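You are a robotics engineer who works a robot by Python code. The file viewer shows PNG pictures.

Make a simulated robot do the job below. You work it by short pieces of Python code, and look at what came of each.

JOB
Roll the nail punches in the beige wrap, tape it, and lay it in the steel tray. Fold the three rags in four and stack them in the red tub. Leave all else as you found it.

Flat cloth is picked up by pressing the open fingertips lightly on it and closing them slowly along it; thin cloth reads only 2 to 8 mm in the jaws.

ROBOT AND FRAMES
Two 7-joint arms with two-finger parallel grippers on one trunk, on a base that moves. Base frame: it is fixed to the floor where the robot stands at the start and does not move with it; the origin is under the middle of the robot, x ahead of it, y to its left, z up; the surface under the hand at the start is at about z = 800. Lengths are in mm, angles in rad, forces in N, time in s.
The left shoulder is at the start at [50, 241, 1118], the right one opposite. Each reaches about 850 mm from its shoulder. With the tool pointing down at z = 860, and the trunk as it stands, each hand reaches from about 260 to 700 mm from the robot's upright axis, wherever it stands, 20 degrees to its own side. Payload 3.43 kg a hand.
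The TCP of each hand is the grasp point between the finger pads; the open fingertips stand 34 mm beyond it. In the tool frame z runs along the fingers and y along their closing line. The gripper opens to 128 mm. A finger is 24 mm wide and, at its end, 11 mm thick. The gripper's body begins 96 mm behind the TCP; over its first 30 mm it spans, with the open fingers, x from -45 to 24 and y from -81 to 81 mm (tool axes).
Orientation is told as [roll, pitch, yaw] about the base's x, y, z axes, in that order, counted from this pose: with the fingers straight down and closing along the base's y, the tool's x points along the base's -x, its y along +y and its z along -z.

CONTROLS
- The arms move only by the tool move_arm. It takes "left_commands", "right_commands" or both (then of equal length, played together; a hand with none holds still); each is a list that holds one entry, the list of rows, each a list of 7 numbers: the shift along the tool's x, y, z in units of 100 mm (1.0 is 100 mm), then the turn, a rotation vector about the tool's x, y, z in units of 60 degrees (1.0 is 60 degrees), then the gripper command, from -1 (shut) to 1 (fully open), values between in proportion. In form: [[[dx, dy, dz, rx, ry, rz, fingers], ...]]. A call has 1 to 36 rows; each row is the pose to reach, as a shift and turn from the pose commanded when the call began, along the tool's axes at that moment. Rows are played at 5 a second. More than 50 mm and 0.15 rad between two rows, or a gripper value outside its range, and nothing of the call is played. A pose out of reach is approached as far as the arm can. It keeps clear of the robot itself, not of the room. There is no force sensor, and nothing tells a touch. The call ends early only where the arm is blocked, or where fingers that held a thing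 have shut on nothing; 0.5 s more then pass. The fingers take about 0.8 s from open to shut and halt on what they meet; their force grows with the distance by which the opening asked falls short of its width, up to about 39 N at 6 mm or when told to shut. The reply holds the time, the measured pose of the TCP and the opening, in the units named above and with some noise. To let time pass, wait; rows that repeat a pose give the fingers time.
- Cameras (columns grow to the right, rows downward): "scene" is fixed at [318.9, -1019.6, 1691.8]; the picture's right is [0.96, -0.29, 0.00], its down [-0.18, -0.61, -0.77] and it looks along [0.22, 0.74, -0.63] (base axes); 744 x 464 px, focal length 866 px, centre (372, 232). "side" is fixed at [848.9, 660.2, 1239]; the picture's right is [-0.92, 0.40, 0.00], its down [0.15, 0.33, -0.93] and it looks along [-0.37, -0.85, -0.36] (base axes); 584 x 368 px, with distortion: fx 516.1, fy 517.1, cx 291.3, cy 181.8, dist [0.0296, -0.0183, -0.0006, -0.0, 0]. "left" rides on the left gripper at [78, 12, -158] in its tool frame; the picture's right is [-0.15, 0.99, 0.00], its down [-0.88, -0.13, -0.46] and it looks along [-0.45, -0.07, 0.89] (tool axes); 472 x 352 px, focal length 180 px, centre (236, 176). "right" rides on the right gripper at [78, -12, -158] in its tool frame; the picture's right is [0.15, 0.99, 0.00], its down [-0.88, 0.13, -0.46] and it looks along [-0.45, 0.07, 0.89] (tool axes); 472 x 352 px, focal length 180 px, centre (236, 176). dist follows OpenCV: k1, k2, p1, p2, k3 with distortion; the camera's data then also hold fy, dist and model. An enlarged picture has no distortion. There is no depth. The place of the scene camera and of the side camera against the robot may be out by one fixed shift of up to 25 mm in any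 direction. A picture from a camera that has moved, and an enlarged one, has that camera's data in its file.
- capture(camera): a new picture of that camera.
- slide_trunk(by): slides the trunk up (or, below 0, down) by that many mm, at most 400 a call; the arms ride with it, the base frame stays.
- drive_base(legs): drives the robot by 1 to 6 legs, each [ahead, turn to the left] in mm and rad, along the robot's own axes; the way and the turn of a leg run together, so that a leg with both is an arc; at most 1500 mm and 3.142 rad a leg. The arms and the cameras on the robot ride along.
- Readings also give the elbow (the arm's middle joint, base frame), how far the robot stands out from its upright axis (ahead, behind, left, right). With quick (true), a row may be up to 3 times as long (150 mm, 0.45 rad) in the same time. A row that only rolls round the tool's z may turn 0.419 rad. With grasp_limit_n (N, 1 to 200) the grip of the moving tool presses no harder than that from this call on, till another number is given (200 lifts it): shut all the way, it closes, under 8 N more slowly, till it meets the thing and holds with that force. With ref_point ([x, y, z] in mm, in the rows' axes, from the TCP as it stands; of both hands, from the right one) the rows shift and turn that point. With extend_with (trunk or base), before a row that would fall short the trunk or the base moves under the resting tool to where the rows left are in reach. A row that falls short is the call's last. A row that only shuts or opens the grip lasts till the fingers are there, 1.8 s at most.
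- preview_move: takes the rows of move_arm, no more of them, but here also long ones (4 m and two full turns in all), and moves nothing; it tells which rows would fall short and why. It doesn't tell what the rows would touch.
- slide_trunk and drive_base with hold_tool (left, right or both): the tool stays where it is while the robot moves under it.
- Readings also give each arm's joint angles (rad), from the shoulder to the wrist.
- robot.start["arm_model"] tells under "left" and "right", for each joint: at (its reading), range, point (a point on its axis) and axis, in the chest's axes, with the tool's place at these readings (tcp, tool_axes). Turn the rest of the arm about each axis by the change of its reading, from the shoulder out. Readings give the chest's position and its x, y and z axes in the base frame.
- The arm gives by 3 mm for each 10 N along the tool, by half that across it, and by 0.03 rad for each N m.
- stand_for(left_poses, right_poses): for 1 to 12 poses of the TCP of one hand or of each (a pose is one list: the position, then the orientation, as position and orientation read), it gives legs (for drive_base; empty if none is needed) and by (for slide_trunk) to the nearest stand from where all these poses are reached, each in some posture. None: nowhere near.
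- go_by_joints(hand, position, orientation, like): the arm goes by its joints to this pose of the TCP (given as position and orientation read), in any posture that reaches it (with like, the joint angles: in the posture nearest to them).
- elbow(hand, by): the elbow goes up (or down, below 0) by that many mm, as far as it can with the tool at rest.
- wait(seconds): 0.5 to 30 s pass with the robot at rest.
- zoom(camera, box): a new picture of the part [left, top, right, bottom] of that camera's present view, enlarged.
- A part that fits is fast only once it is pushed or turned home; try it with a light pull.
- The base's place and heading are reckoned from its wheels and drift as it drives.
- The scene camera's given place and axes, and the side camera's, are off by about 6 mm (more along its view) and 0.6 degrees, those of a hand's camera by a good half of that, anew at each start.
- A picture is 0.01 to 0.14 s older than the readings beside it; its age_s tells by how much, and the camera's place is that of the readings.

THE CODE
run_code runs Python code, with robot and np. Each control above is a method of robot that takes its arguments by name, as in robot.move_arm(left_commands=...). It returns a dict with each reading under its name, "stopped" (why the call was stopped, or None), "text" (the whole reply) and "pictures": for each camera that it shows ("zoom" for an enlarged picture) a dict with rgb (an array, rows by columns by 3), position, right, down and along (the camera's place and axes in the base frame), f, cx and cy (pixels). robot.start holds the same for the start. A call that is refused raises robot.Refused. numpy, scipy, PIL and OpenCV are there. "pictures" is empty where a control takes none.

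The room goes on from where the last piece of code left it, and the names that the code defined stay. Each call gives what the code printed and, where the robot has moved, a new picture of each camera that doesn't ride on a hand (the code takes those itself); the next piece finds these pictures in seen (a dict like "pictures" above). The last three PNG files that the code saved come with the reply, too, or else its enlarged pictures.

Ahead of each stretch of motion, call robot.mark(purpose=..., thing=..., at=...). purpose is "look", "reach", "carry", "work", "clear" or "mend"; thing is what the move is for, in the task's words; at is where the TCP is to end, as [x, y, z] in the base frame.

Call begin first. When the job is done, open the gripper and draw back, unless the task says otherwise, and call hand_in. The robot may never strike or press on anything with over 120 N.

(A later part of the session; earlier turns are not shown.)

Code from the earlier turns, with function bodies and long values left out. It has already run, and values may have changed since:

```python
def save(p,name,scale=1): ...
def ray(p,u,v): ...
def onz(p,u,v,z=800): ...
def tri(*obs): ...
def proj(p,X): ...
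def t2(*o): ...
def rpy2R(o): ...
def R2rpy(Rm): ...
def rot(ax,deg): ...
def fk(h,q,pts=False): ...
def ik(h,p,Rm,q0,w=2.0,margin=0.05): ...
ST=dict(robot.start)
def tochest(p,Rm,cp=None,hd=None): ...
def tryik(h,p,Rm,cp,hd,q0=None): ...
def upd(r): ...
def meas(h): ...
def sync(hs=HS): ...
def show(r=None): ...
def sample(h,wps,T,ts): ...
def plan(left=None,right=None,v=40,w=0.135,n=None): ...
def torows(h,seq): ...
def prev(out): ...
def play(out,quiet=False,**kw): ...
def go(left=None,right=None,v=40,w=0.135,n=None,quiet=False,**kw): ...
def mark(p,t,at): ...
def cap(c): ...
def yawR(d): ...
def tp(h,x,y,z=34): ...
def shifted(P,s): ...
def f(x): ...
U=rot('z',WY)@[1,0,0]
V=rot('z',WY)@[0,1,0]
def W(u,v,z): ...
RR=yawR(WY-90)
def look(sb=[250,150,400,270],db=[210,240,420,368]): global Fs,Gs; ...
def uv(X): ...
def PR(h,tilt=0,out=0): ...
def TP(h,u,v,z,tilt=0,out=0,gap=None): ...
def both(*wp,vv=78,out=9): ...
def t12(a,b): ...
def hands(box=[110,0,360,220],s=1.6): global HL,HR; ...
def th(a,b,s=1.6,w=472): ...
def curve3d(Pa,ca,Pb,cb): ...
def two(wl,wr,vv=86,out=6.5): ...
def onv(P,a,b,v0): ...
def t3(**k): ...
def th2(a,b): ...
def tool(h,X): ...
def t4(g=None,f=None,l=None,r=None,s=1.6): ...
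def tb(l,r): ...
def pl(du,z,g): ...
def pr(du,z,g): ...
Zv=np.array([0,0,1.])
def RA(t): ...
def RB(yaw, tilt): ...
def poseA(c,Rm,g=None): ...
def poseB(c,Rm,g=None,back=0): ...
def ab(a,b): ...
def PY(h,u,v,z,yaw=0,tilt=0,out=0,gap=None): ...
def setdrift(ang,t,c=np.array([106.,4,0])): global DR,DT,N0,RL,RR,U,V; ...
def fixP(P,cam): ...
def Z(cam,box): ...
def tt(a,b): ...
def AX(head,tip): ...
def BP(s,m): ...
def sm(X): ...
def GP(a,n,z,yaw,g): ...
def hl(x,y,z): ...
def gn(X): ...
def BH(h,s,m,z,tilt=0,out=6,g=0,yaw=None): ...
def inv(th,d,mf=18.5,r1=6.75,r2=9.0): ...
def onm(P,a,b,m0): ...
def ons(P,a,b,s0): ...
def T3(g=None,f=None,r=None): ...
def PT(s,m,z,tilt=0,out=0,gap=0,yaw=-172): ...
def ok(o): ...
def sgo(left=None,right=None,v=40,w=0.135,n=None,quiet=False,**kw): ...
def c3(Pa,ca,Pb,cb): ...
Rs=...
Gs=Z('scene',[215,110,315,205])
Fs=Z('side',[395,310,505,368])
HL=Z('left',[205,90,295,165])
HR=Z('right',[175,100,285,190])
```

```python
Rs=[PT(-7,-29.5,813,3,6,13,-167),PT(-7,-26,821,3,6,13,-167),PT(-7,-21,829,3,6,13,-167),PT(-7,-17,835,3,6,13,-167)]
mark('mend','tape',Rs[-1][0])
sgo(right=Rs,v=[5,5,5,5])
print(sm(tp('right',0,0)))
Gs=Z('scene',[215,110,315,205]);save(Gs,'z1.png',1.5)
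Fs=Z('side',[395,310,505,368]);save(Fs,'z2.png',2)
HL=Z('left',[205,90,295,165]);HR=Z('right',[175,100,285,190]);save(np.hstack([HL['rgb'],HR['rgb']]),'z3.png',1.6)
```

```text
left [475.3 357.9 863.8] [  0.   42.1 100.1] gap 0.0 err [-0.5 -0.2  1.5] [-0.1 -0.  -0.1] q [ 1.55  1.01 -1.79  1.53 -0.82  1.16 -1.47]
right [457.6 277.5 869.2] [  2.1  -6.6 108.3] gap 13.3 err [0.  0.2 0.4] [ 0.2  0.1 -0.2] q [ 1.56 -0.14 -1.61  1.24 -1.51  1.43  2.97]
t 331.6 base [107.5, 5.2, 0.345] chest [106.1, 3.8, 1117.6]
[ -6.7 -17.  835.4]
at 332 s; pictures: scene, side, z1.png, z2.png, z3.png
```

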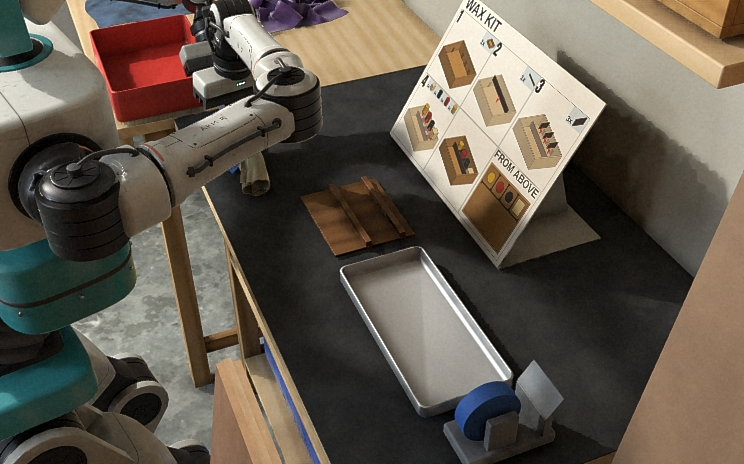

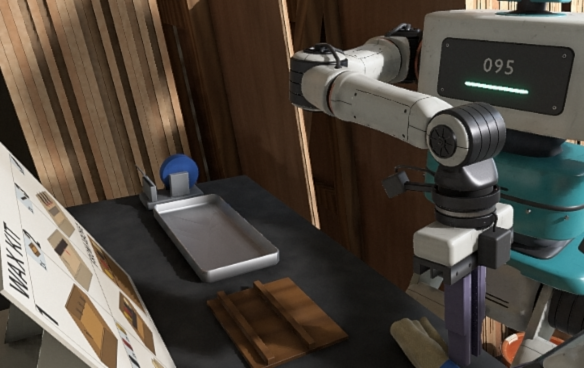

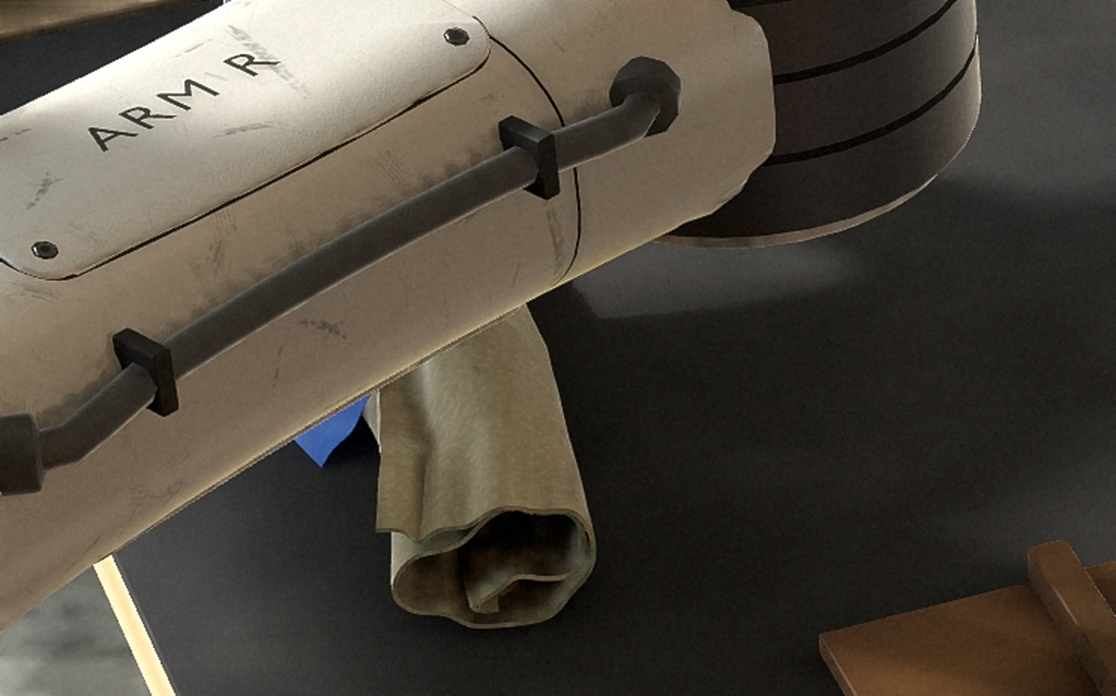

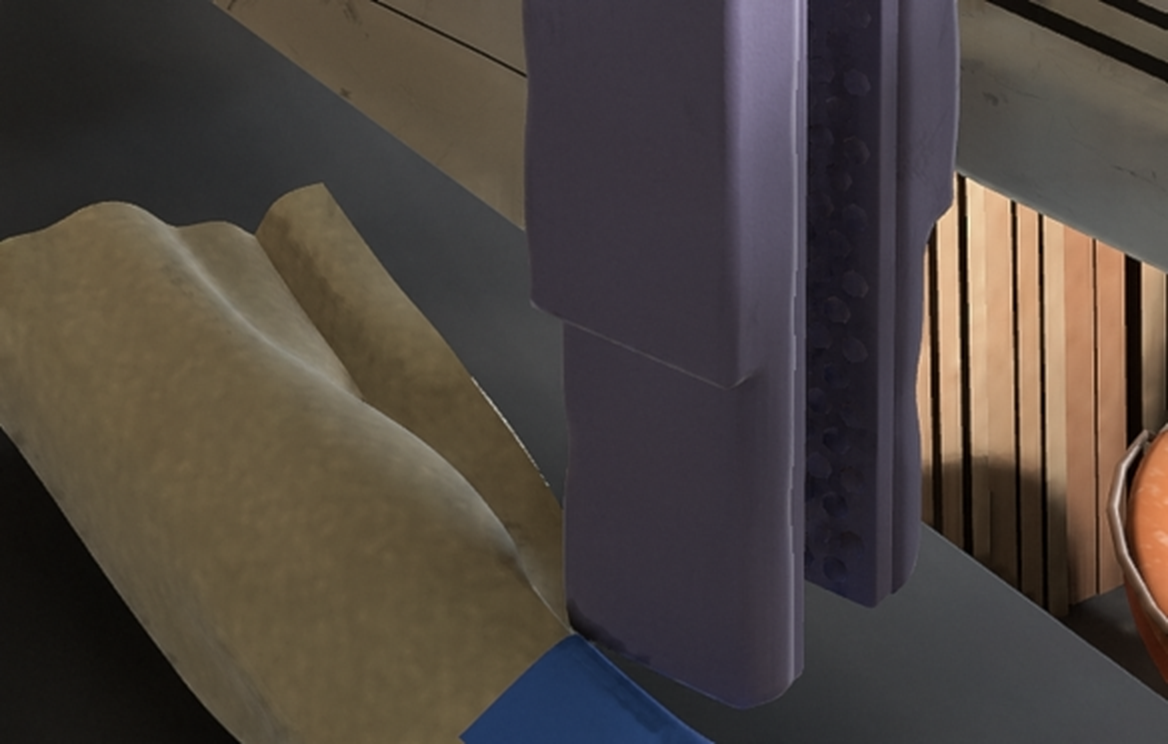

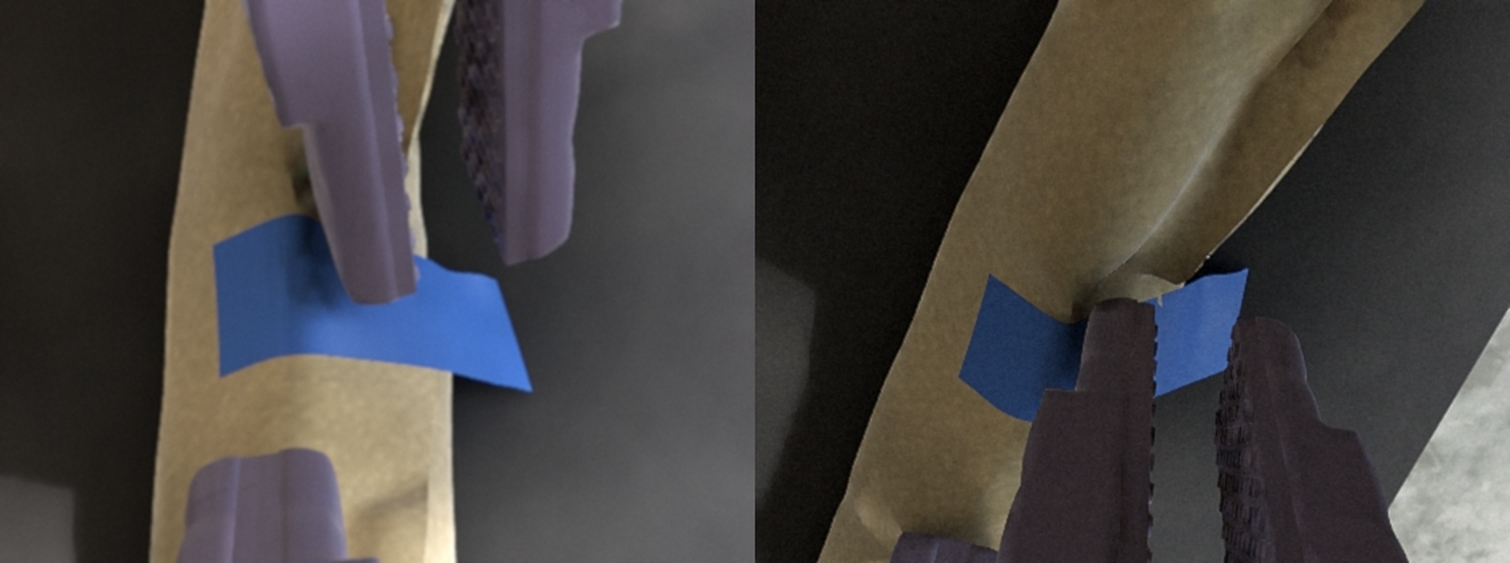

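```python
def LR(l,r): X,e=tri((HL,l[0]/1.6,l[1]/1.6),(HR,r[0]/1.6-472,r[1]/1.6));return sm(X),e
print('far-',LR((213,244),(989,274)),'far+',LR((220,376),(959,376)),'tip-',LR((497,280),(1248,269)))
print('tip- S',sm(tri((HL,497/1.6,280/1.6),(Gs,322/1.5,467/1.5))[0]),sm(tri((HR,1248/1.6-472,269/1.6),(Gs,322/1.5,467/1.5))[0]))
print('tip+',[sm(onz(HL,532/1.6,392/1.6,z)) for z in (802,808,814)])
print('far- F',sm(tri((HL,213/1.6,244/1.6),(Fs,461/2,740/2))[0]),'crest',sm(tri((HL,298/1.6,214/1.6),(Fs,572/2,634/2))[0]))
print('+edge on s=8',[ons(HL,x/1.6,y/1.6,8) for x,y in [(220,376),(260,362),(300,354),(360,358),(410,364),(452,372),(490,382),(532,392)]])
print('far L',[sm(onz(HL,x/1.6,y/1.6,816)) for x,y in [(150,540),(163,380),(172,220),(195,50)]])
print('near L',[sm(onz(HL,x/1.6,y/1.6,816)) for x,y in [(455,540),(452,380),(425,230),(440,50)]])
print('far R',[sm(onz(HR,x/1.6-472,y/1.6,816)) for x,y in [(825,550),(890,380),(955,205),(1055,5)]])
for y_ in (-172,-178,-184):
    Rs=[PT(-7,-5,850,0,4,60,y_),PT(-5,14,845,0,3,62,y_),PT(-5,14,804,0,3,62,y_)]
    print(y_,ok(plan(right=Rs,v=20)))
```

```text
far- (array([-14.2,  20. , 827.1]), [0.9, 0.9]) far+ (array([  9.5,  21.5, 824.6]), [1.0, 1.0]) tip- (array([-16.4, -31.2, 796.4]), [1.0, 1.0])
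tip- S [-15.1 -30.3 798.3] [-18.  -31.3 800.5]
tip+ [array([ 10.5, -32.3, 802. ]), array([ 13.2, -31.3, 808. ]), array([ 15.9, -30.3, 814. ])]
far- F [-12.8  20.9 827.7] crest [-11.1   5.7 835.9]
+edge on s=8 [array([  8. ,  22.8, 821.5]), array([  8. ,  15.5, 824.5]), array([  8.1,   8.6, 825.2]), array([  8. ,  -1.5, 820.6]), array([  8. , -10.1, 815.5]), array([  8. , -17.6, 809.9]), array([  8. , -24.9, 803.5]), array([  8. , -33.1, 796.5])]
far L [array([ 34. ,  38.4, 816. ]), array([  4.4,  33.4, 816. ]), array([-27.4,  28.9, 816. ]), array([-63. ,  21.2, 816. ])]
near L [array([ 41.6, -13.1, 816. ]), array([ 12.5, -16.9, 816. ]), array([-17.4, -16.3, 816. ]), array([-54.3, -24.3, 816. ])]
far R [array([ 66.5,  41.1, 816. ]), array([ 19.2,  33.9, 816. ]), array([-20.8,  28.3, 816. ]), array([-59.9,  18.7, 816. ])]
-172 (True, 'every row is in reach')
-178 (True, 'every row is in reach')
-184 (False, "right hand would fall short: row 3, 4, 5, 6 (row 3: the arm would meet the robot's body; short by 5.0 mm and 0.087 rad; another posture of the arm reaches the last pose; with extend_with the robot looks for a place from which the rows are in reach)")
at 332 s; pictures: scene, side
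```

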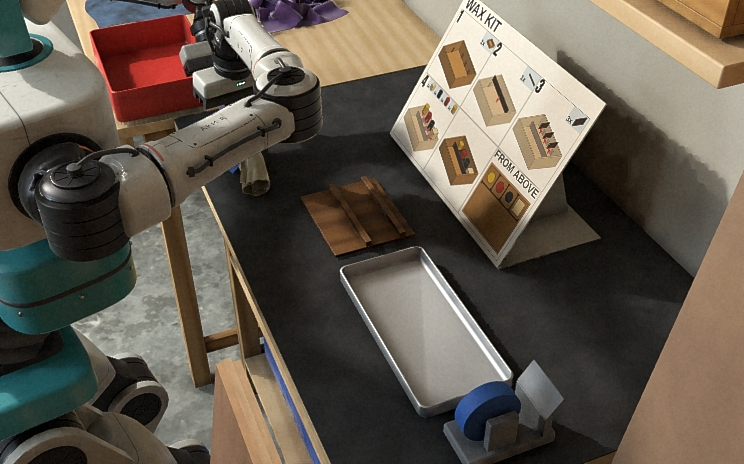

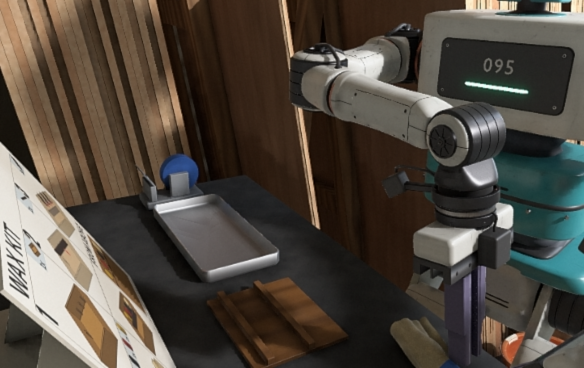

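```python
Y2=-174
Rs=[PT(-7,-9,840,2,5,0,-170),PT(-7,-3,837,0,4,0,Y2),PT(-7,-3,829.3,0,4,0,Y2),PT(-7,16,829.3,0,4,0,Y2),PT(-7,36,829.0,0,4,0,Y2)]
L0=BH('left',43,17,837,0,42,0)
Ls=[L0,L0,L0,BH('left',43,21,837,0,42,0),BH('left',43,31,837,0,42,0)]
sgo(left=Ls,right=Rs,v=[8,7,5,7,7],n=[2,1,1,1,1],grasp_limit_n=200)
print(sm(tp('right',0,0)),sm(tp('left',0,0)))
Gs=Z('scene',[215,110,315,205]);save(Gs,'z1.png',1.5)
Fs=Z('side',[365,300,505,368]);save(Fs,'z2.png',2)
HL=Z('left',[195,80,305,170]);HR=Z('right',[185,90,315,200]);save(np.hstack([HL['rgb'],HR['rgb']]),'z3.png',1.6)
```

```text
left [489.7 360.5 862.1] [  0.2  42.1 100.1] gap 0.0 err [ 0.2 -0.1 -0.2] [-0.1  0.1 -0.3] q [ 1.54  0.96 -1.78  1.46 -0.8   1.18 -1.49]
right [508.  287.2 862.8] [ 1.000e-01 -4.100e+00  1.018e+02] gap 0.0 err [ 0.2 -0.4 -0.1] [0.1 0.2 0.1] q [ 1.78 -0.25 -1.98  1.02 -1.13  1.23  2.87]
t 334.4 base [107.5, 5.2, 0.345] chest [106.4, 3.9, 1118.2]
[ -7.3  36.  828.9] [ 42.8  31.  836.9]
at 335 s; pictures: scene, side, z1.png, z2.png, z3.png
```

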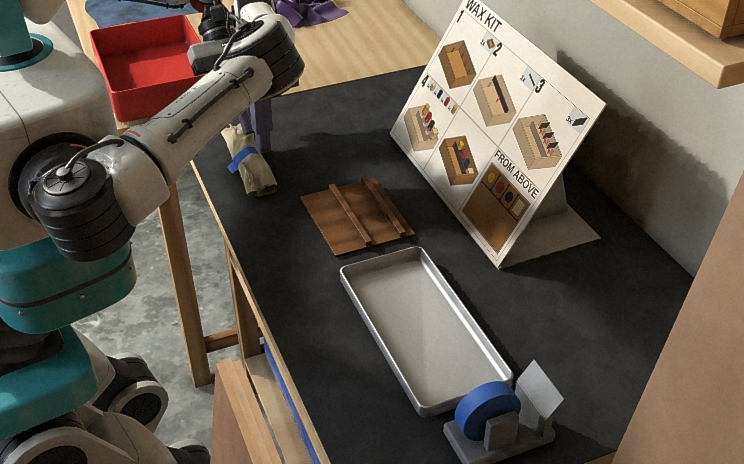

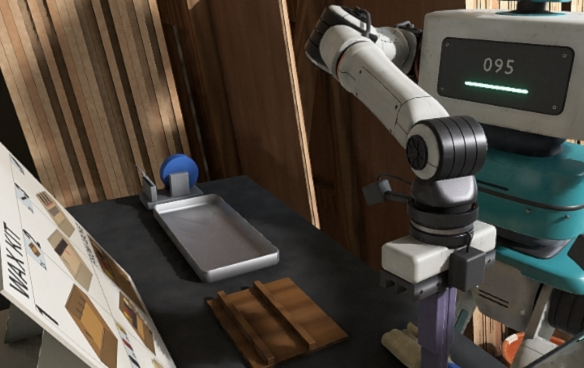

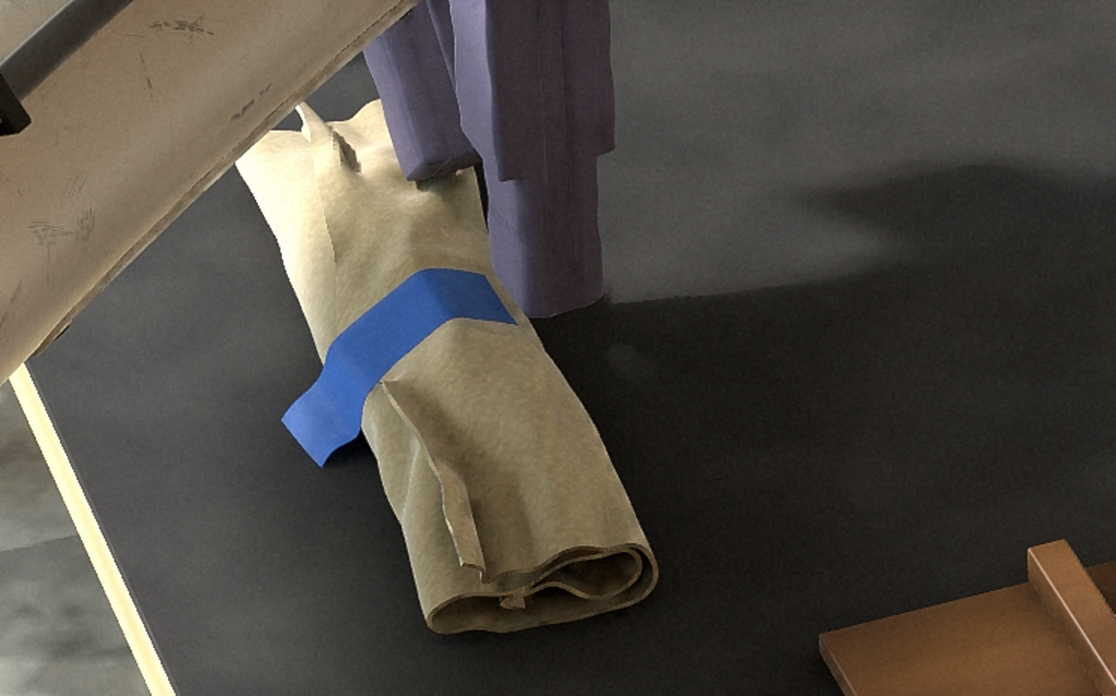

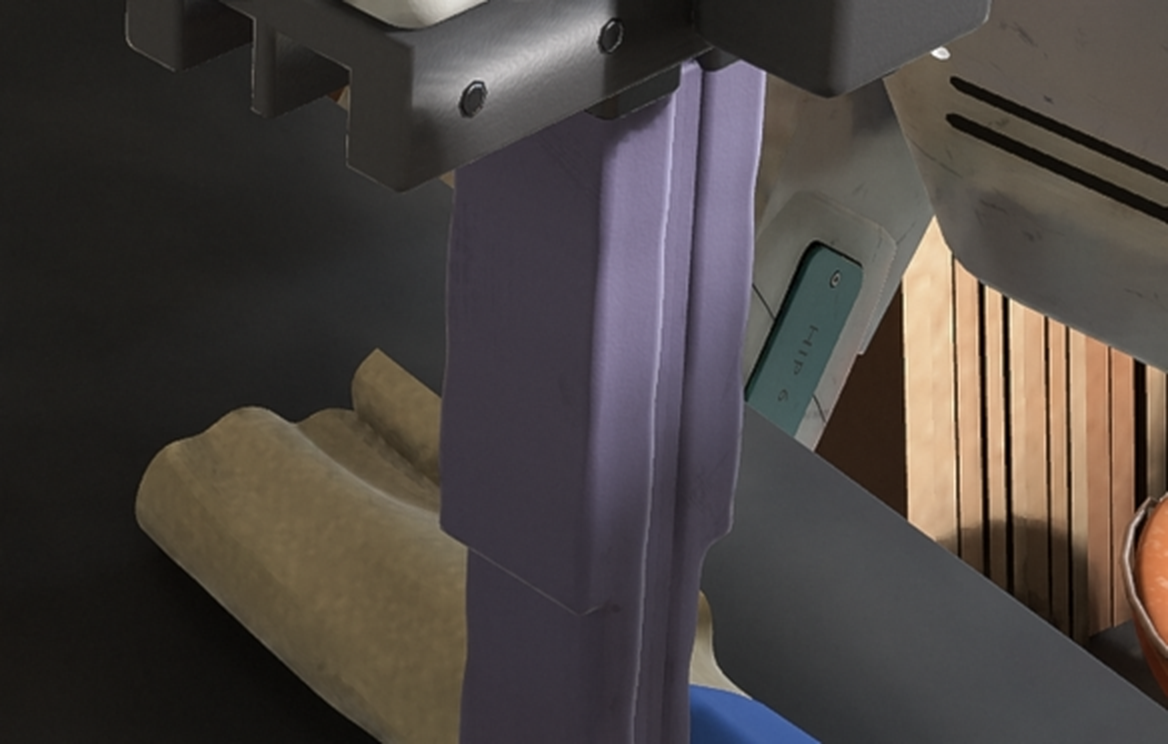

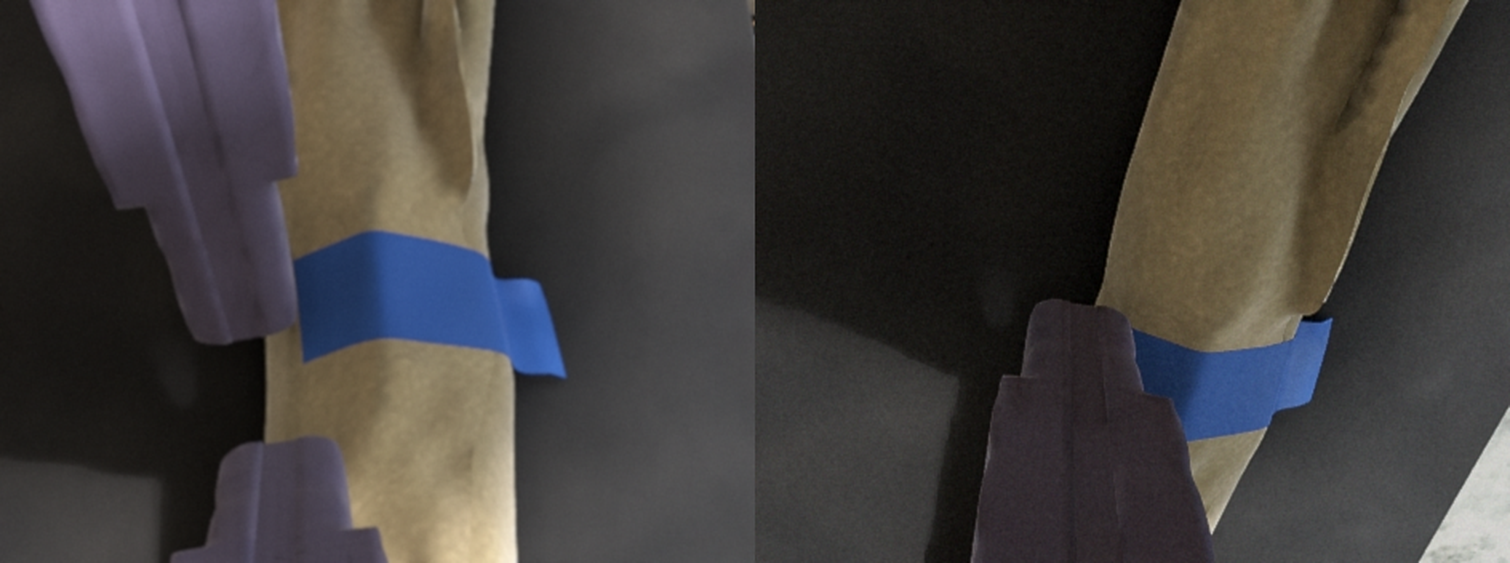

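```python
print('near L',[sm(onz(HL,x/1.6,y/1.6,815)) for x,y in [(517,540),(514,400),(508,355),(490,258),(486,130),(495,10)]])
print('far L',[sm(onz(HL,x/1.6,y/1.6,815)) for x,y in [(265,435),(266,345)]])
print('far R',[sm(onz(HR,x/1.6-472,y/1.6,815)) for x,y in [(1098,303),(1120,200),(1178,5)]])
print('near R',[sm(onz(HR,x/1.6-472,y/1.6,815)) for x,y in [(1212,530),(1272,415),(1300,320),(1390,135)]])
print('tip',LR((541,281),(1332,319)),LR((565,377),(1311,401)),'crest',LR((376,230),(1205,352)),LR((380,337),(1190,440)))
print('seam S',ons(Gs,385/1.5,382/1.5,-16),'edge',[ons(Gs,x/1.5,y/1.5,-15) for x,y in [(322,467),(335,450),(358,435),(365,400),(385,378),(425,340),(455,318),(517,324)]])
print('ends',sm(onz(Gs,435/1.5,630/1.5,802)),sm(onz(Gs,655/1.5,590/1.5,806)),sm(onz(Gs,270/1.5,130/1.5,825)),sm(onz(Gs,380/1.5,100/1.5,825)))
```

```text
near L [array([ 49.4, -12.8, 815. ]), array([ 19.6, -17.1, 815. ]), array([  9.4, -17.5, 815. ]), array([-13.5, -17.3, 815. ]), array([-44.9, -21.4, 815. ]), array([-75.6, -28.3, 815. ])]
far L [array([ 19.4,  34.6, 815. ]), array([ -1. ,  32.3, 815. ])]
far R [array([-17.,  29., 815.]), array([-41.6,  28.9, 815. ]), array([-81.8,  25.7, 815. ])]
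near R [array([ 42., -14., 815.]), array([  4.8, -19.6, 815. ]), array([-21.2, -18.6, 815. ]), array([-65.3, -24.4, 815. ])]
tip (array([-16.3, -31.5, 797.8]), [0.9, 0.9]) (array([  7.7, -33.4, 797.4]), [1.4, 1.4]) crest (array([-15.5,   5.6, 829.3]), [0.9, 0.9]) (array([  7.7,   5.6, 829.3]), [3.3, 3.3])
seam S [-16.  -12.4 818.7] edge [array([-15. , -30.5, 798.3]), array([-15. , -26.7, 802.2]), array([-15. , -20.4, 804.8]), array([-15. , -17.6, 814.4]), array([-15. , -12. , 819.2]), array([-15. ,  -0.9, 827. ]), array([-15. ,   7.3, 831. ]), array([-14.9,  22.9, 824.6])]
ends [-95.3 -30.1 802. ] [-108.9   20.8  806. ] [ 95.9  -2.8 825. ] [ 96.9  27.5 825. ]
at 335 s; pictures: none, as the robot has not moved
```

```python
Y3=-179
Ls=[BH('left',55,31,856,0,42,0),BH('left',110,10,900,0,30,0),BH('left',150,-10,930,0,18,0),BH('left',160,-15,935,0,15,0),BH('left',160,-15,935,0,15,0)]
Rs=[PT(-7,34,846,0,4,30,Y2),PT(-5,16,848,0,3,60,-177),PT(-3,8,836,0,2,60,Y3),PT(-3,8,818,0,1,60,Y3),PT(-3,8,804.8,0,1,59,Y3)]
mark('reach','beige wrap',Rs[-1][0])
sgo(left=Ls,right=Rs,v=[20,35,30,14,8],n=[2,2,1,1,1],grasp_limit_n=200,quiet=True)
HR0=Z('right',[175,90,305,200])
Rs=[PT(-3,3.5,804.8,0,1,48,Y3),PT(-3,1,804.8,0,1,40,Y3),PT(-3,-1,804.8,0,1,0,Y3)]
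mark('work','tape',Rs[-1][0])
sgo(right=Rs,v=5,n=[2,2,2])
print(sm(tp('right',0,0)))
Gs=Z('scene',[205,110,305,205]);save(Gs,'z1.png',1.5)
Fs=Z('side',[365,300,505,368]);save(Fs,'z2.png',2)
HL=Z('left',[175,20,325,150]);HR=Z('right',[175,90,305,200]);save(np.hstack([HL['rgb'],HR['rgb']]),'z3.png',1.6)
```

```text
Traceback (most recent call last):
  File "code204", line 6, in <module>
    sgo(left=Ls,right=Rs,v=[20,35,30,14,8],n=[2,2,1,1,1],grasp_limit_n=200,quiet=True)
    ~~~^^^^^^^^^^^^^^^^^^^^^^^^^^^^^^^^^^^^^^^^^^^^^^^^^^^^^^^^^^^^^^^^^^^^^^^^^^^^^^^
  File "code194", line 10, in sgo
    if not g: raise Exception('preview: '+t)
              ^^^^^^^^^^^^^^^^^^^^^^^^^^^^^^
Exception: preview: right hand would fall short: row 8, 9, 10, 11 (row 8: the arm would meet the robot's body; short by 11.0 mm and 0.017 rad; another posture of the arm reaches the last pose; with extend_with the robot looks for a place from which the rows are in reach)
at 335 s; pictures: scene, side
```

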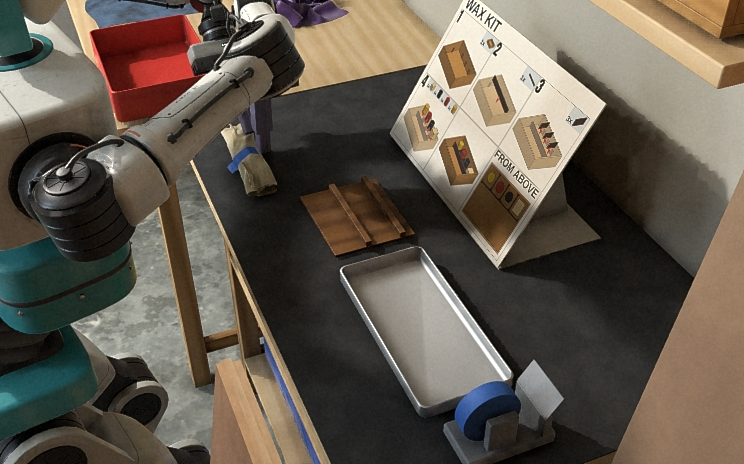

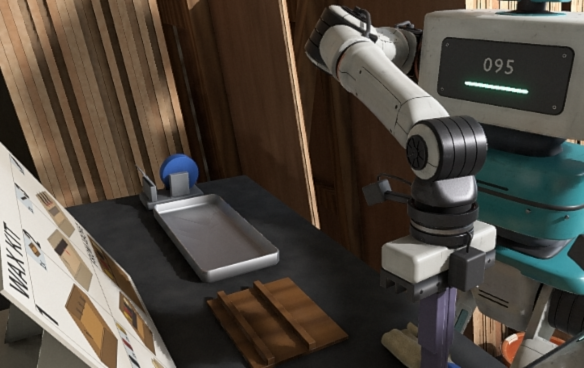

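```python
for o_,y_,t_ in [(3,-178,0),(4,-178,0),(4,-176,0),(5,-176,0),(6,-176,0),(5,-174,0),(4,-179,3),(6,-179,3)]:
    Rs=[PT(-7,34,846,0,4,30,Y2),PT(-5,16,848,t_,o_,60,y_),PT(-3,8,836,t_,o_,60,y_),PT(-3,8,818,t_,o_,60,y_),PT(-3,8,804.8,t_,o_,59,y_),PT(-3,-3,804.8,t_,o_,0,y_),PT(-3,-1,830,t_,o_,0,y_)]
    print(o_,y_,t_,ok(plan(left=Ls+Ls[-1:]*2,right=Rs,v=[20,35,30,14,8,5,10],n=[2,2,1,1,1,1,1]))[1][:130])
```

```text
3 -178 0 right hand would fall short: row 13, 14, 15, 16, 17 (row 13: the arm would meet the robot's body; short by 6.0 mm and 0.0 rad; ano
4 -178 0 right hand would fall short: row 13, 14, 15, 16, 17 (row 13: the arm would meet the robot's body; short by 3.0 mm and 0.0 rad; ano
4 -176 0 every row is in reach
5 -176 0 every row is in reach
6 -176 0 every row is in reach
5 -174 0 every row is in reach
4 -179 3 every row is in reach
6 -179 3 every row is in reach
at 335 s; pictures: scene, side
```

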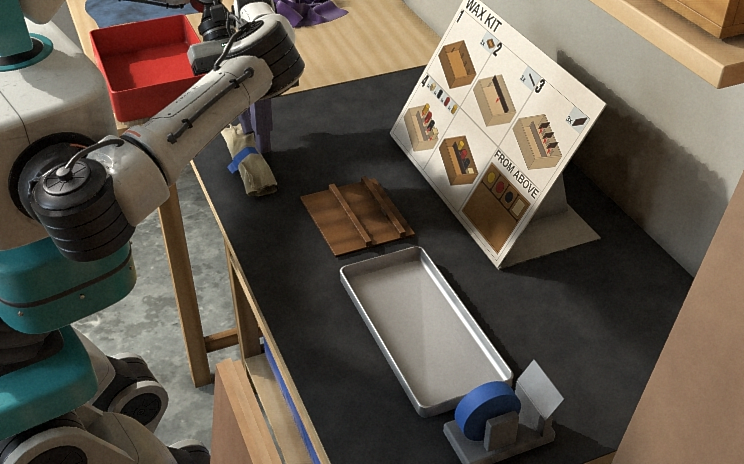

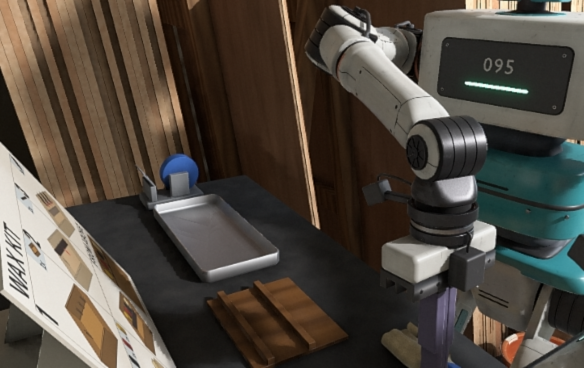

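```python
Y3=-179
Rs=[PT(-7,34,846,0,4,30,Y2),PT(-5,16,848,3,4,60,Y3),PT(-3,8,836,3,4,60,Y3),PT(-3,8,818,3,4,60,Y3),PT(-3,8,804.4,3,4,59,Y3)]
mark('reach','beige wrap',Rs[-1][0])
sgo(left=Ls,right=Rs,v=[20,35,30,14,8],n=[2,2,1,1,1],grasp_limit_n=200,quiet=True)
HR0=Z('right',[175,90,305,200])
Rs=[PT(-3,3.5,804.4,3,4,48,Y3),PT(-3,1,804.4,3,4,40,Y3),PT(-3,-1,804.4,3,4,0,Y3)]
mark('work','tape',Rs[-1][0])
sgo(right=Rs,v=5,n=[2,2,2])
print(sm(tp('right',0,0)))
Gs=Z('scene',[205,110,305,205]);save(Gs,'z1.png',1.5)
Fs=Z('side',[365,300,505,368]);save(Fs,'z2.png',2)
HL=Z('left',[175,20,325,150]);HR=Z('right',[175,90,305,200]);save(np.hstack([HL['rgb'],HR['rgb']]),'z3.png',1.6)
```

```text
left [425.5 453.7 968.1] [1.000e-01 1.500e+01 1.003e+02] gap 0.0 err [-0.5 -0.1  0.3] [-0.   0.1  0.1] q [ 1.93  1.11 -1.8   1.66 -1.16  1.56 -1.19]
right [471.  285.8 840. ] [ 3.6 -4.  96.3] gap 27.7 err [-1.4  0.6  1.7] [ 0.2  0.4 -0.2] q [ 1.77 -0.27 -2.03  1.09 -1.07  1.16  3.02]
t 339.2 base [107.5, 5.2, 0.345] chest [106.0, 3.8, 1117.7]
[ -2.1  -2.5 806.2]
at 340 s; pictures: scene, side, z1.png, z2.png, z3.png
```

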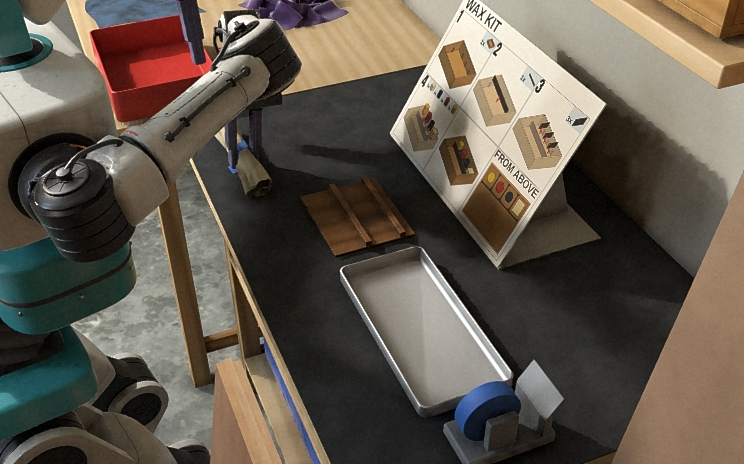

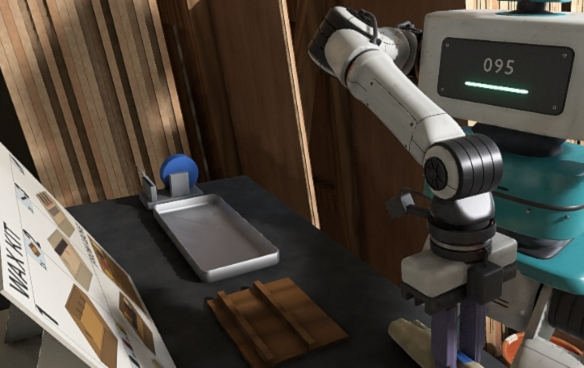

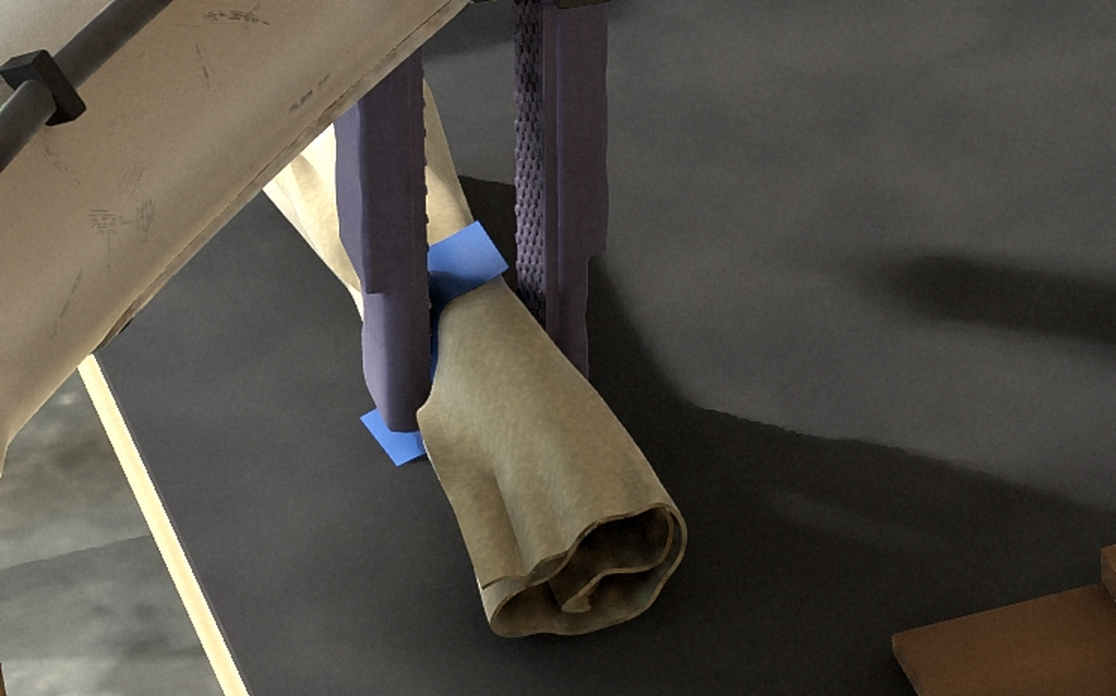

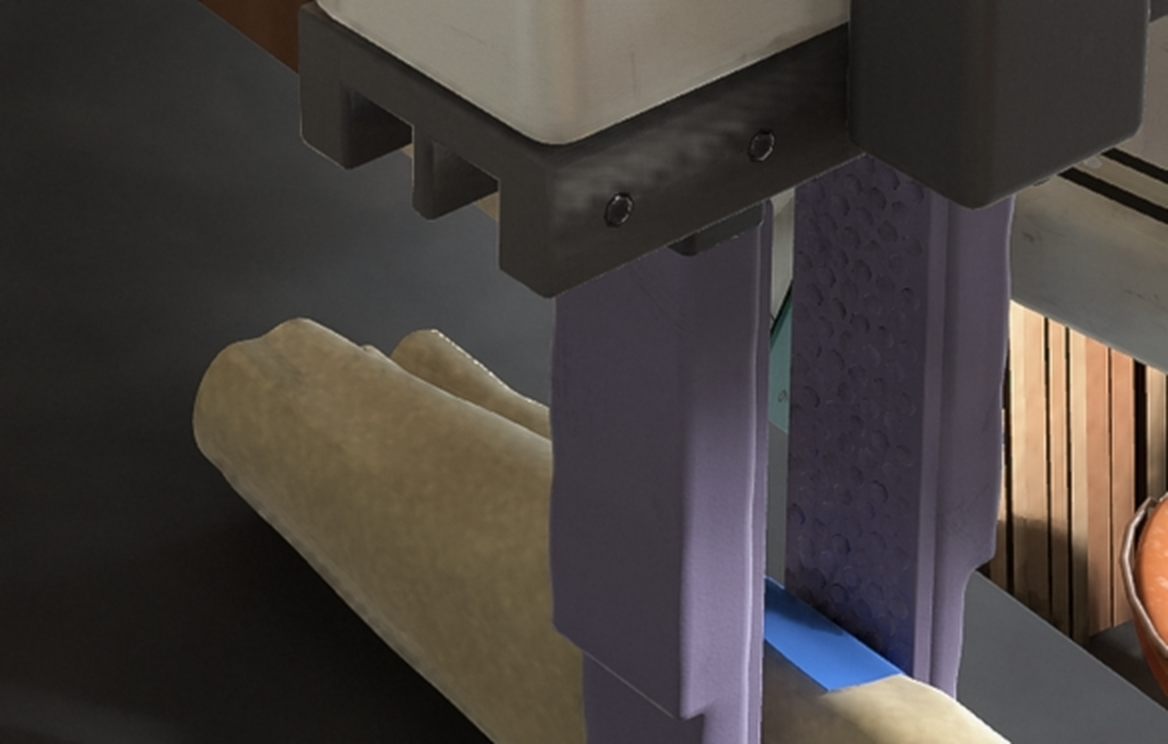

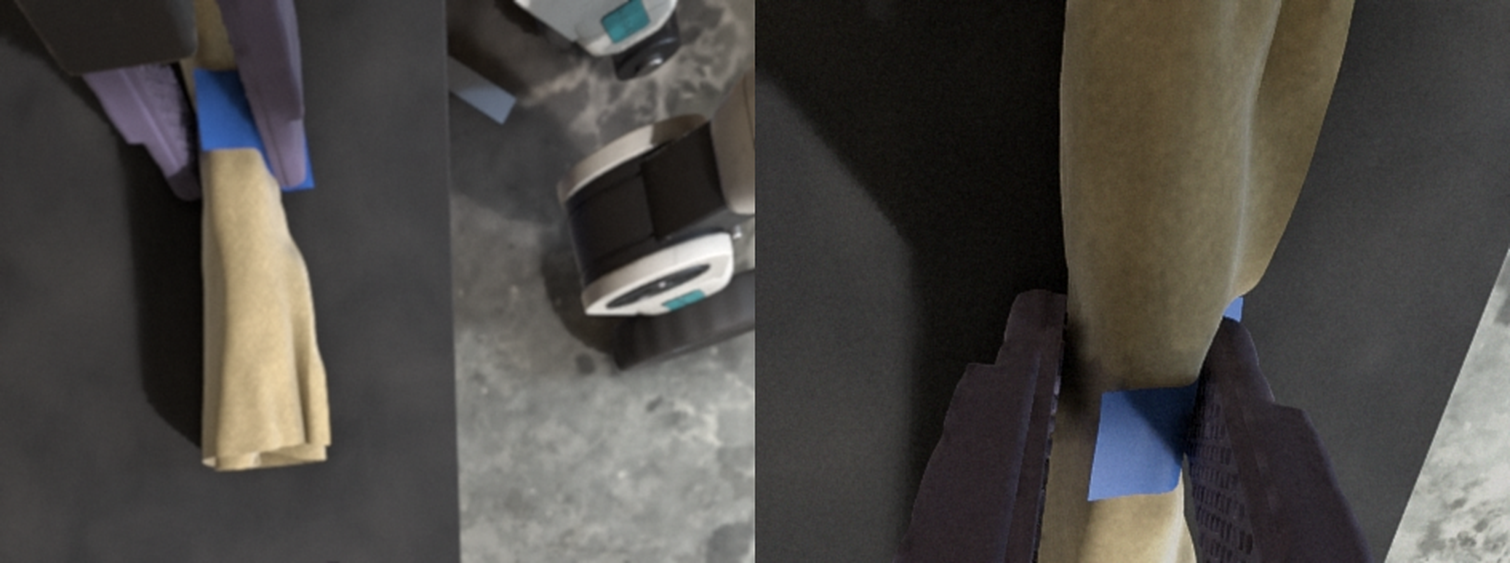

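```python
Rs=[PT(-3,-4,810,3,4,0,Y3),PT(-3,-10,818,3,4,0,Y3),PT(-4,-12,828,3,4,0,Y3),PT(-12,-6,850,3,4,0,Y3)]
mark('carry','beige wrap',W(170,-265,840))
sgo(right=Rs,v=[5,5,7,16])
Gs=Z('scene',[205,100,305,195]);save(Gs,'z1.png',1.5)
Fs=Z('side',[365,280,505,368]);save(Fs,'z2.png',2)
HL=Z('left',[175,20,325,150]);HR=Z('right',[175,90,305,200]);save(np.hstack([HL['rgb'],HR['rgb']]),'z3.png',1.6)
S0=Z('scene',[0,0,744,464]);F0=Z('side',[0,0,584,368])
print([uv(onz(S0,*p_,820)) for p_ in [(339,266),(420,245),(514,377),(418,410)]],[uv(onz(F0,*p_,820)) for p_ in [(280,256),(204,276),(152,205),(219,193)]])
```

```text
left [426.  453.9 967.8] [  0.2  15.1 100.3] gap 0.0 err [ 0.   0.1 -0. ] [-0.2  0.2  0. ] q [ 1.93  1.11 -1.8   1.66 -1.16  1.56 -1.19]
right [469.2 275.3 883.8] [ 3.3 -3.8 96.4] gap 27.4 err [ 0.1 -0.2 -0.1] [-0.   0.1 -0.1] q [ 1.92 -0.24 -2.05  1.18 -0.94  1.16  3.01]
t 342.1 base [107.5, 5.1, 0.345] chest [106.5, 4.0, 1118.0]
[array([  99.4, -118.7,  820. ]), array([ 236.1, -119.6,  820. ]), array([ 239.6, -417.2,  820. ]), array([  97., -420.,  820.])] [array([  95.1, -128.2,  820. ]), array([ 230.4, -129.1,  820. ]), array([ 227.7, -450. ,  820. ]), array([  80.6, -444.8,  820. ])]
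at 344 s; pictures: scene, side, z1.png, z2.png, z3.png
```

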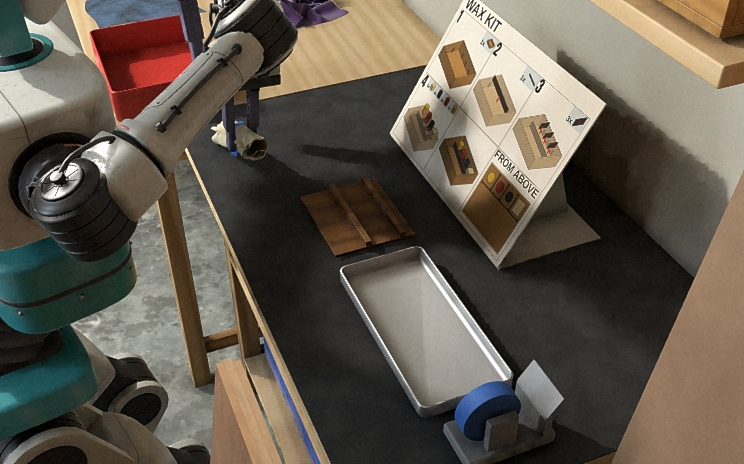

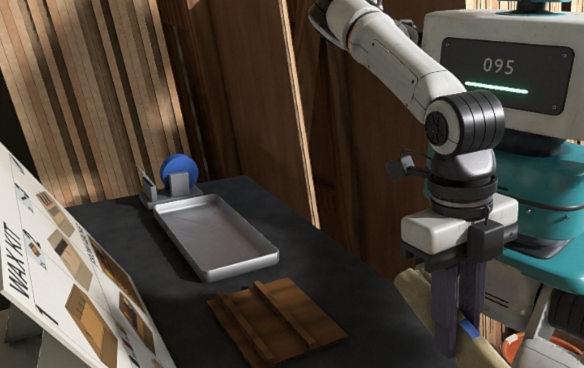

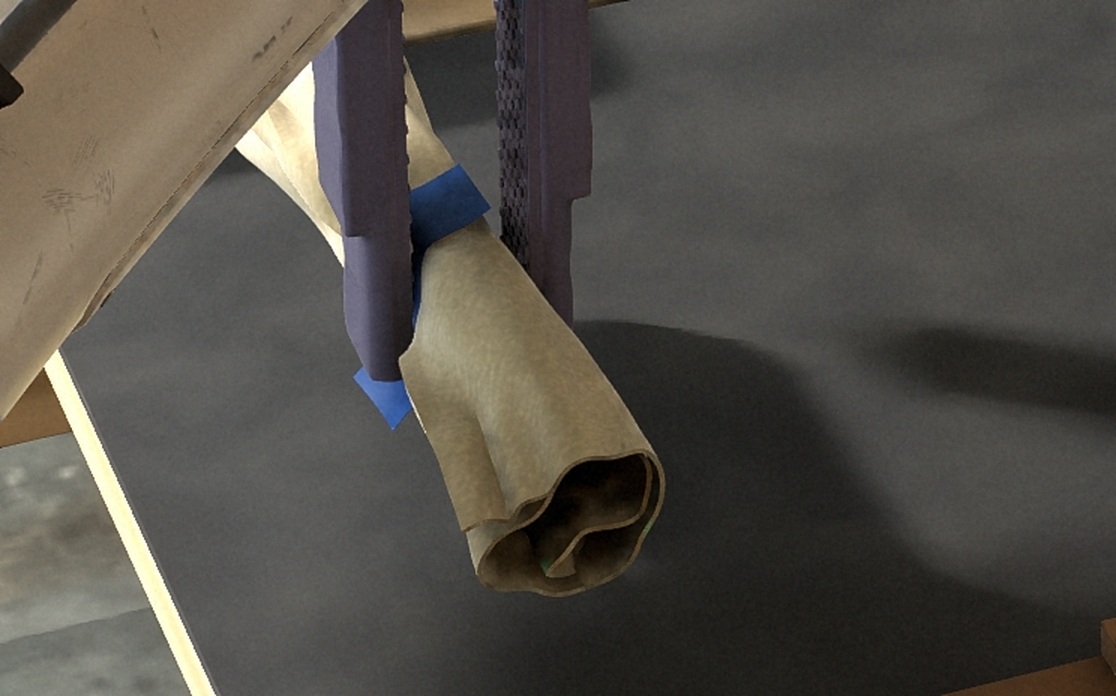

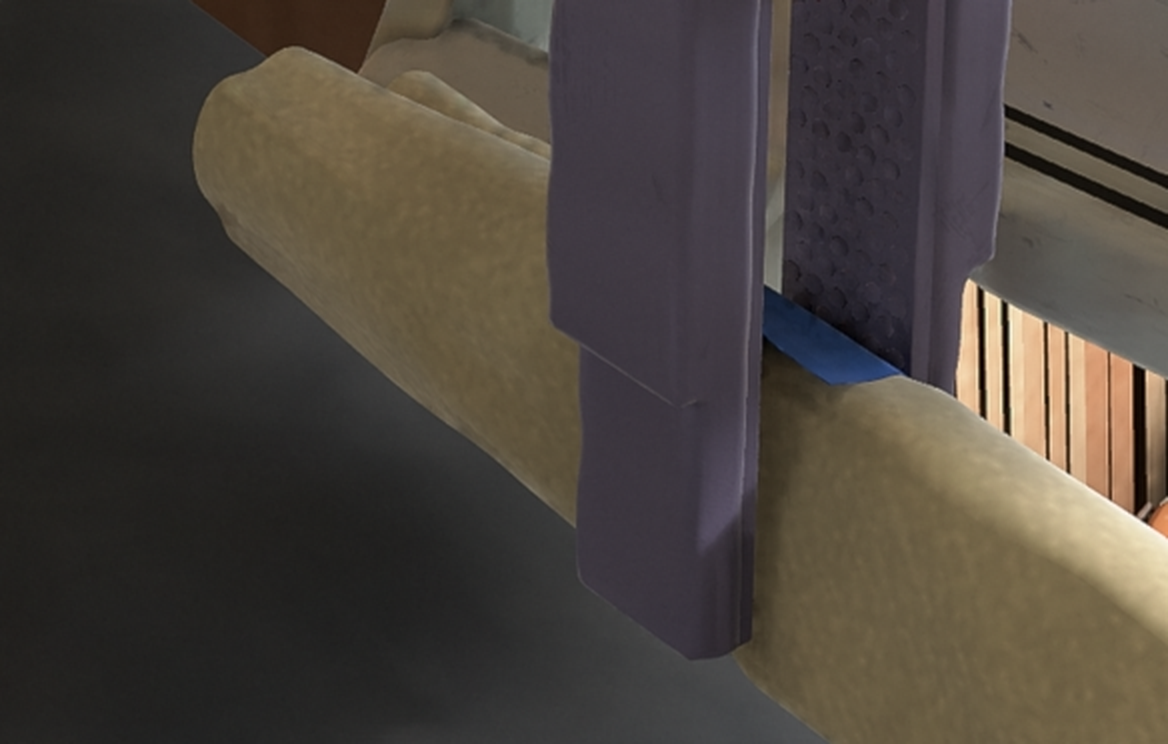

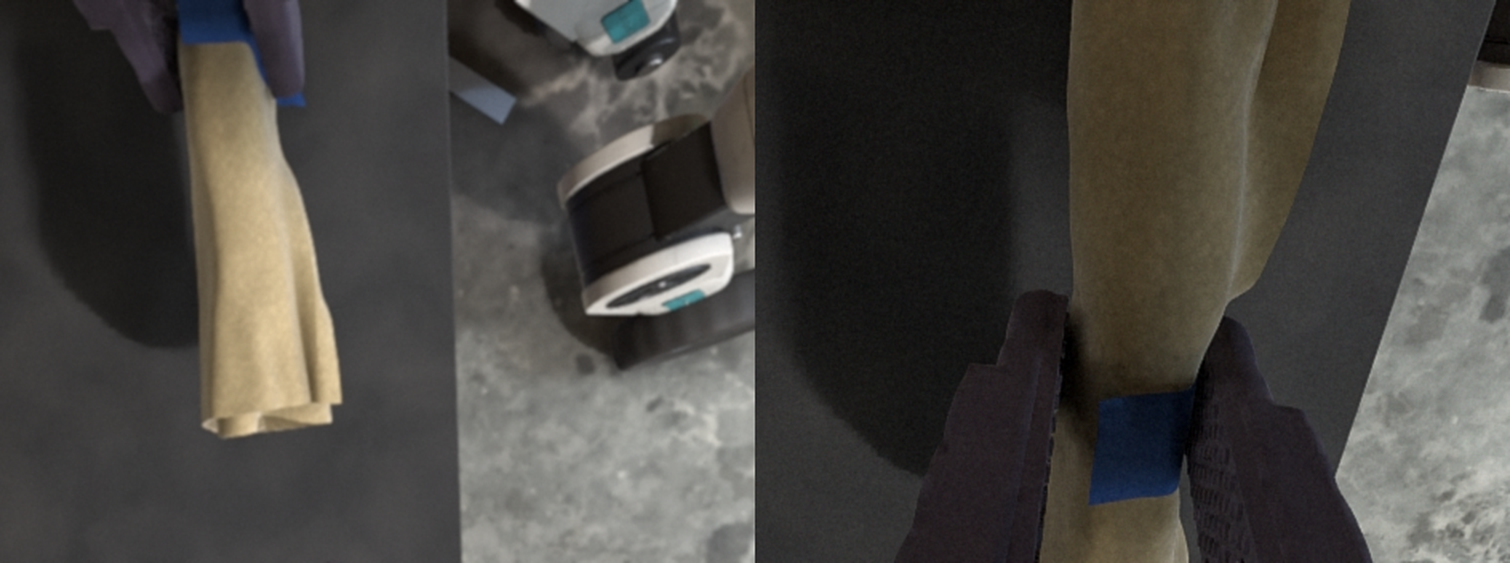

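```python
X,e=tri((Gs,354/1.5,376/1.5),(HL,304/1.6,105/1.6));print('foot+',sm(X),e,tool('right',X))
for s_ in (-24,-22,-20): 
    q_=ons(Gs,393/1.5,430/1.5,s_);print('foot-',q_)
print('near tip corners',sm(tp('right',12,13.7)),sm(tp('right',-12,13.7)),sm(tp('right',12,24.7)))
X,e=tri((Gs,640/1.5,452/1.5),(Fs,293/2,47/2));print('-v end top',sm(X),e)
X,e=tri((Gs,665/1.5,490/1.5),(Fs,195/2,130/2));print('-v end far',sm(X),e)
X,e=tri((Gs,236/1.5,148/1.5),(HL,332/1.6,422/1.6));print('+v end near',sm(X),e)
print('far bottom line',[onm(Fs,x/2,y/2,6) for x,y in [(235,240),(400,385),(577,525),(750,680),(830,743)]])
print('top line',[onm(Fs,x/2,y/2,-4) for x,y in [(300,47),(420,105),(545,160),(905,378),(1020,437),(1165,522)]])
```

```text
foot+ [-3.000e-01 -3.100e+01  8.383e+02] [0.5, 0.5] [-9.5 25.1 47.8]
foot- [-24.  -30.2 836.5]
foot- [-21.9 -29.6 835.1]
foot- [-20.  -29.1 833.7]
near tip corners [-23.3 -20.4 849.9] [ 6.000e-01 -1.880e+01  8.515e+02] [-22.6 -31.4 850.6]
-v end top [-111.8   -2.5  878.5] [5.7, 5.7]
-v end far [-116.4    6.1  865.7] [0.5, 0.5]
+v end near [104.7 -26.2 843.2] [0.2, 0.2]
far bottom line [array([-105.4,    6. ,  851.7]), array([-69.4,   6.1, 846.6]), array([-34.1,   6. , 844.1]), array([ -1.9,   6.1, 839.1]), array([ 12.1,   6.1, 838.2])]
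top line [array([-104.7,   -3.9,  883.8]), array([-79.6,  -4. , 886.9]), array([-55.4,  -4. , 890.8]), array([  8.3,  -4. , 891.9]), array([ 26.4,  -3.9, 893.8]), array([ 48.2,  -3.9, 894.5])]
at 344 s; pictures: none, as the robot has not moved
```

```python
def PW(u,v,z,tilt=0,out=4,gap=0,yaw=-180):
    Rm=rot(V,tilt)@rot(U,out)@rot(Zv,yaw)@RR;return (W(u,v,z)-34*Rm[:,2],Rm,gap)
Rs=[PW(70,170,880,0,4,0,-179),PW(190,-60,895,-6,4),PW(262,-235,885,-14,4),PW(278,-268,850,-18,4)]
sgo(right=Rs,v=[22,36,34,18])
print(ST['right_elbow'])
Gs=Z('scene',[400,230,560,390]);save(Gs,'z1.png',1.5)
Fs=Z('side',[110,150,260,270]);save(Fs,'z2.png',2)
HR=Z('right',[135,40,345,220]);save(HR,'z3.png',2)
```

```text
left [426.1 453.8 967.6] [1.000e-01 1.500e+01 1.003e+02] gap 0.0 err [ 0.1 -0.  -0.2] [-0.   0.1  0.1] q [ 1.93  1.11 -1.8   1.66 -1.16  1.56 -1.19]
right [ 740.2 -184.4  881.2] [-18.   -3.7  97. ] gap 21.2 err [-1.2 -0.1 -1.1] [-0.1  0.   0. ] q [ 1.96  1.13 -2.12  1.69 -1.6   1.09  2.37]
t 348.7 base [107.5, 5.2, 0.345] chest [106.5, 3.9, 1117.7]
[460.0, -415.0, 1165.0]
at 349 s; pictures: scene, side, z1.png, z2.png, z3.png
```

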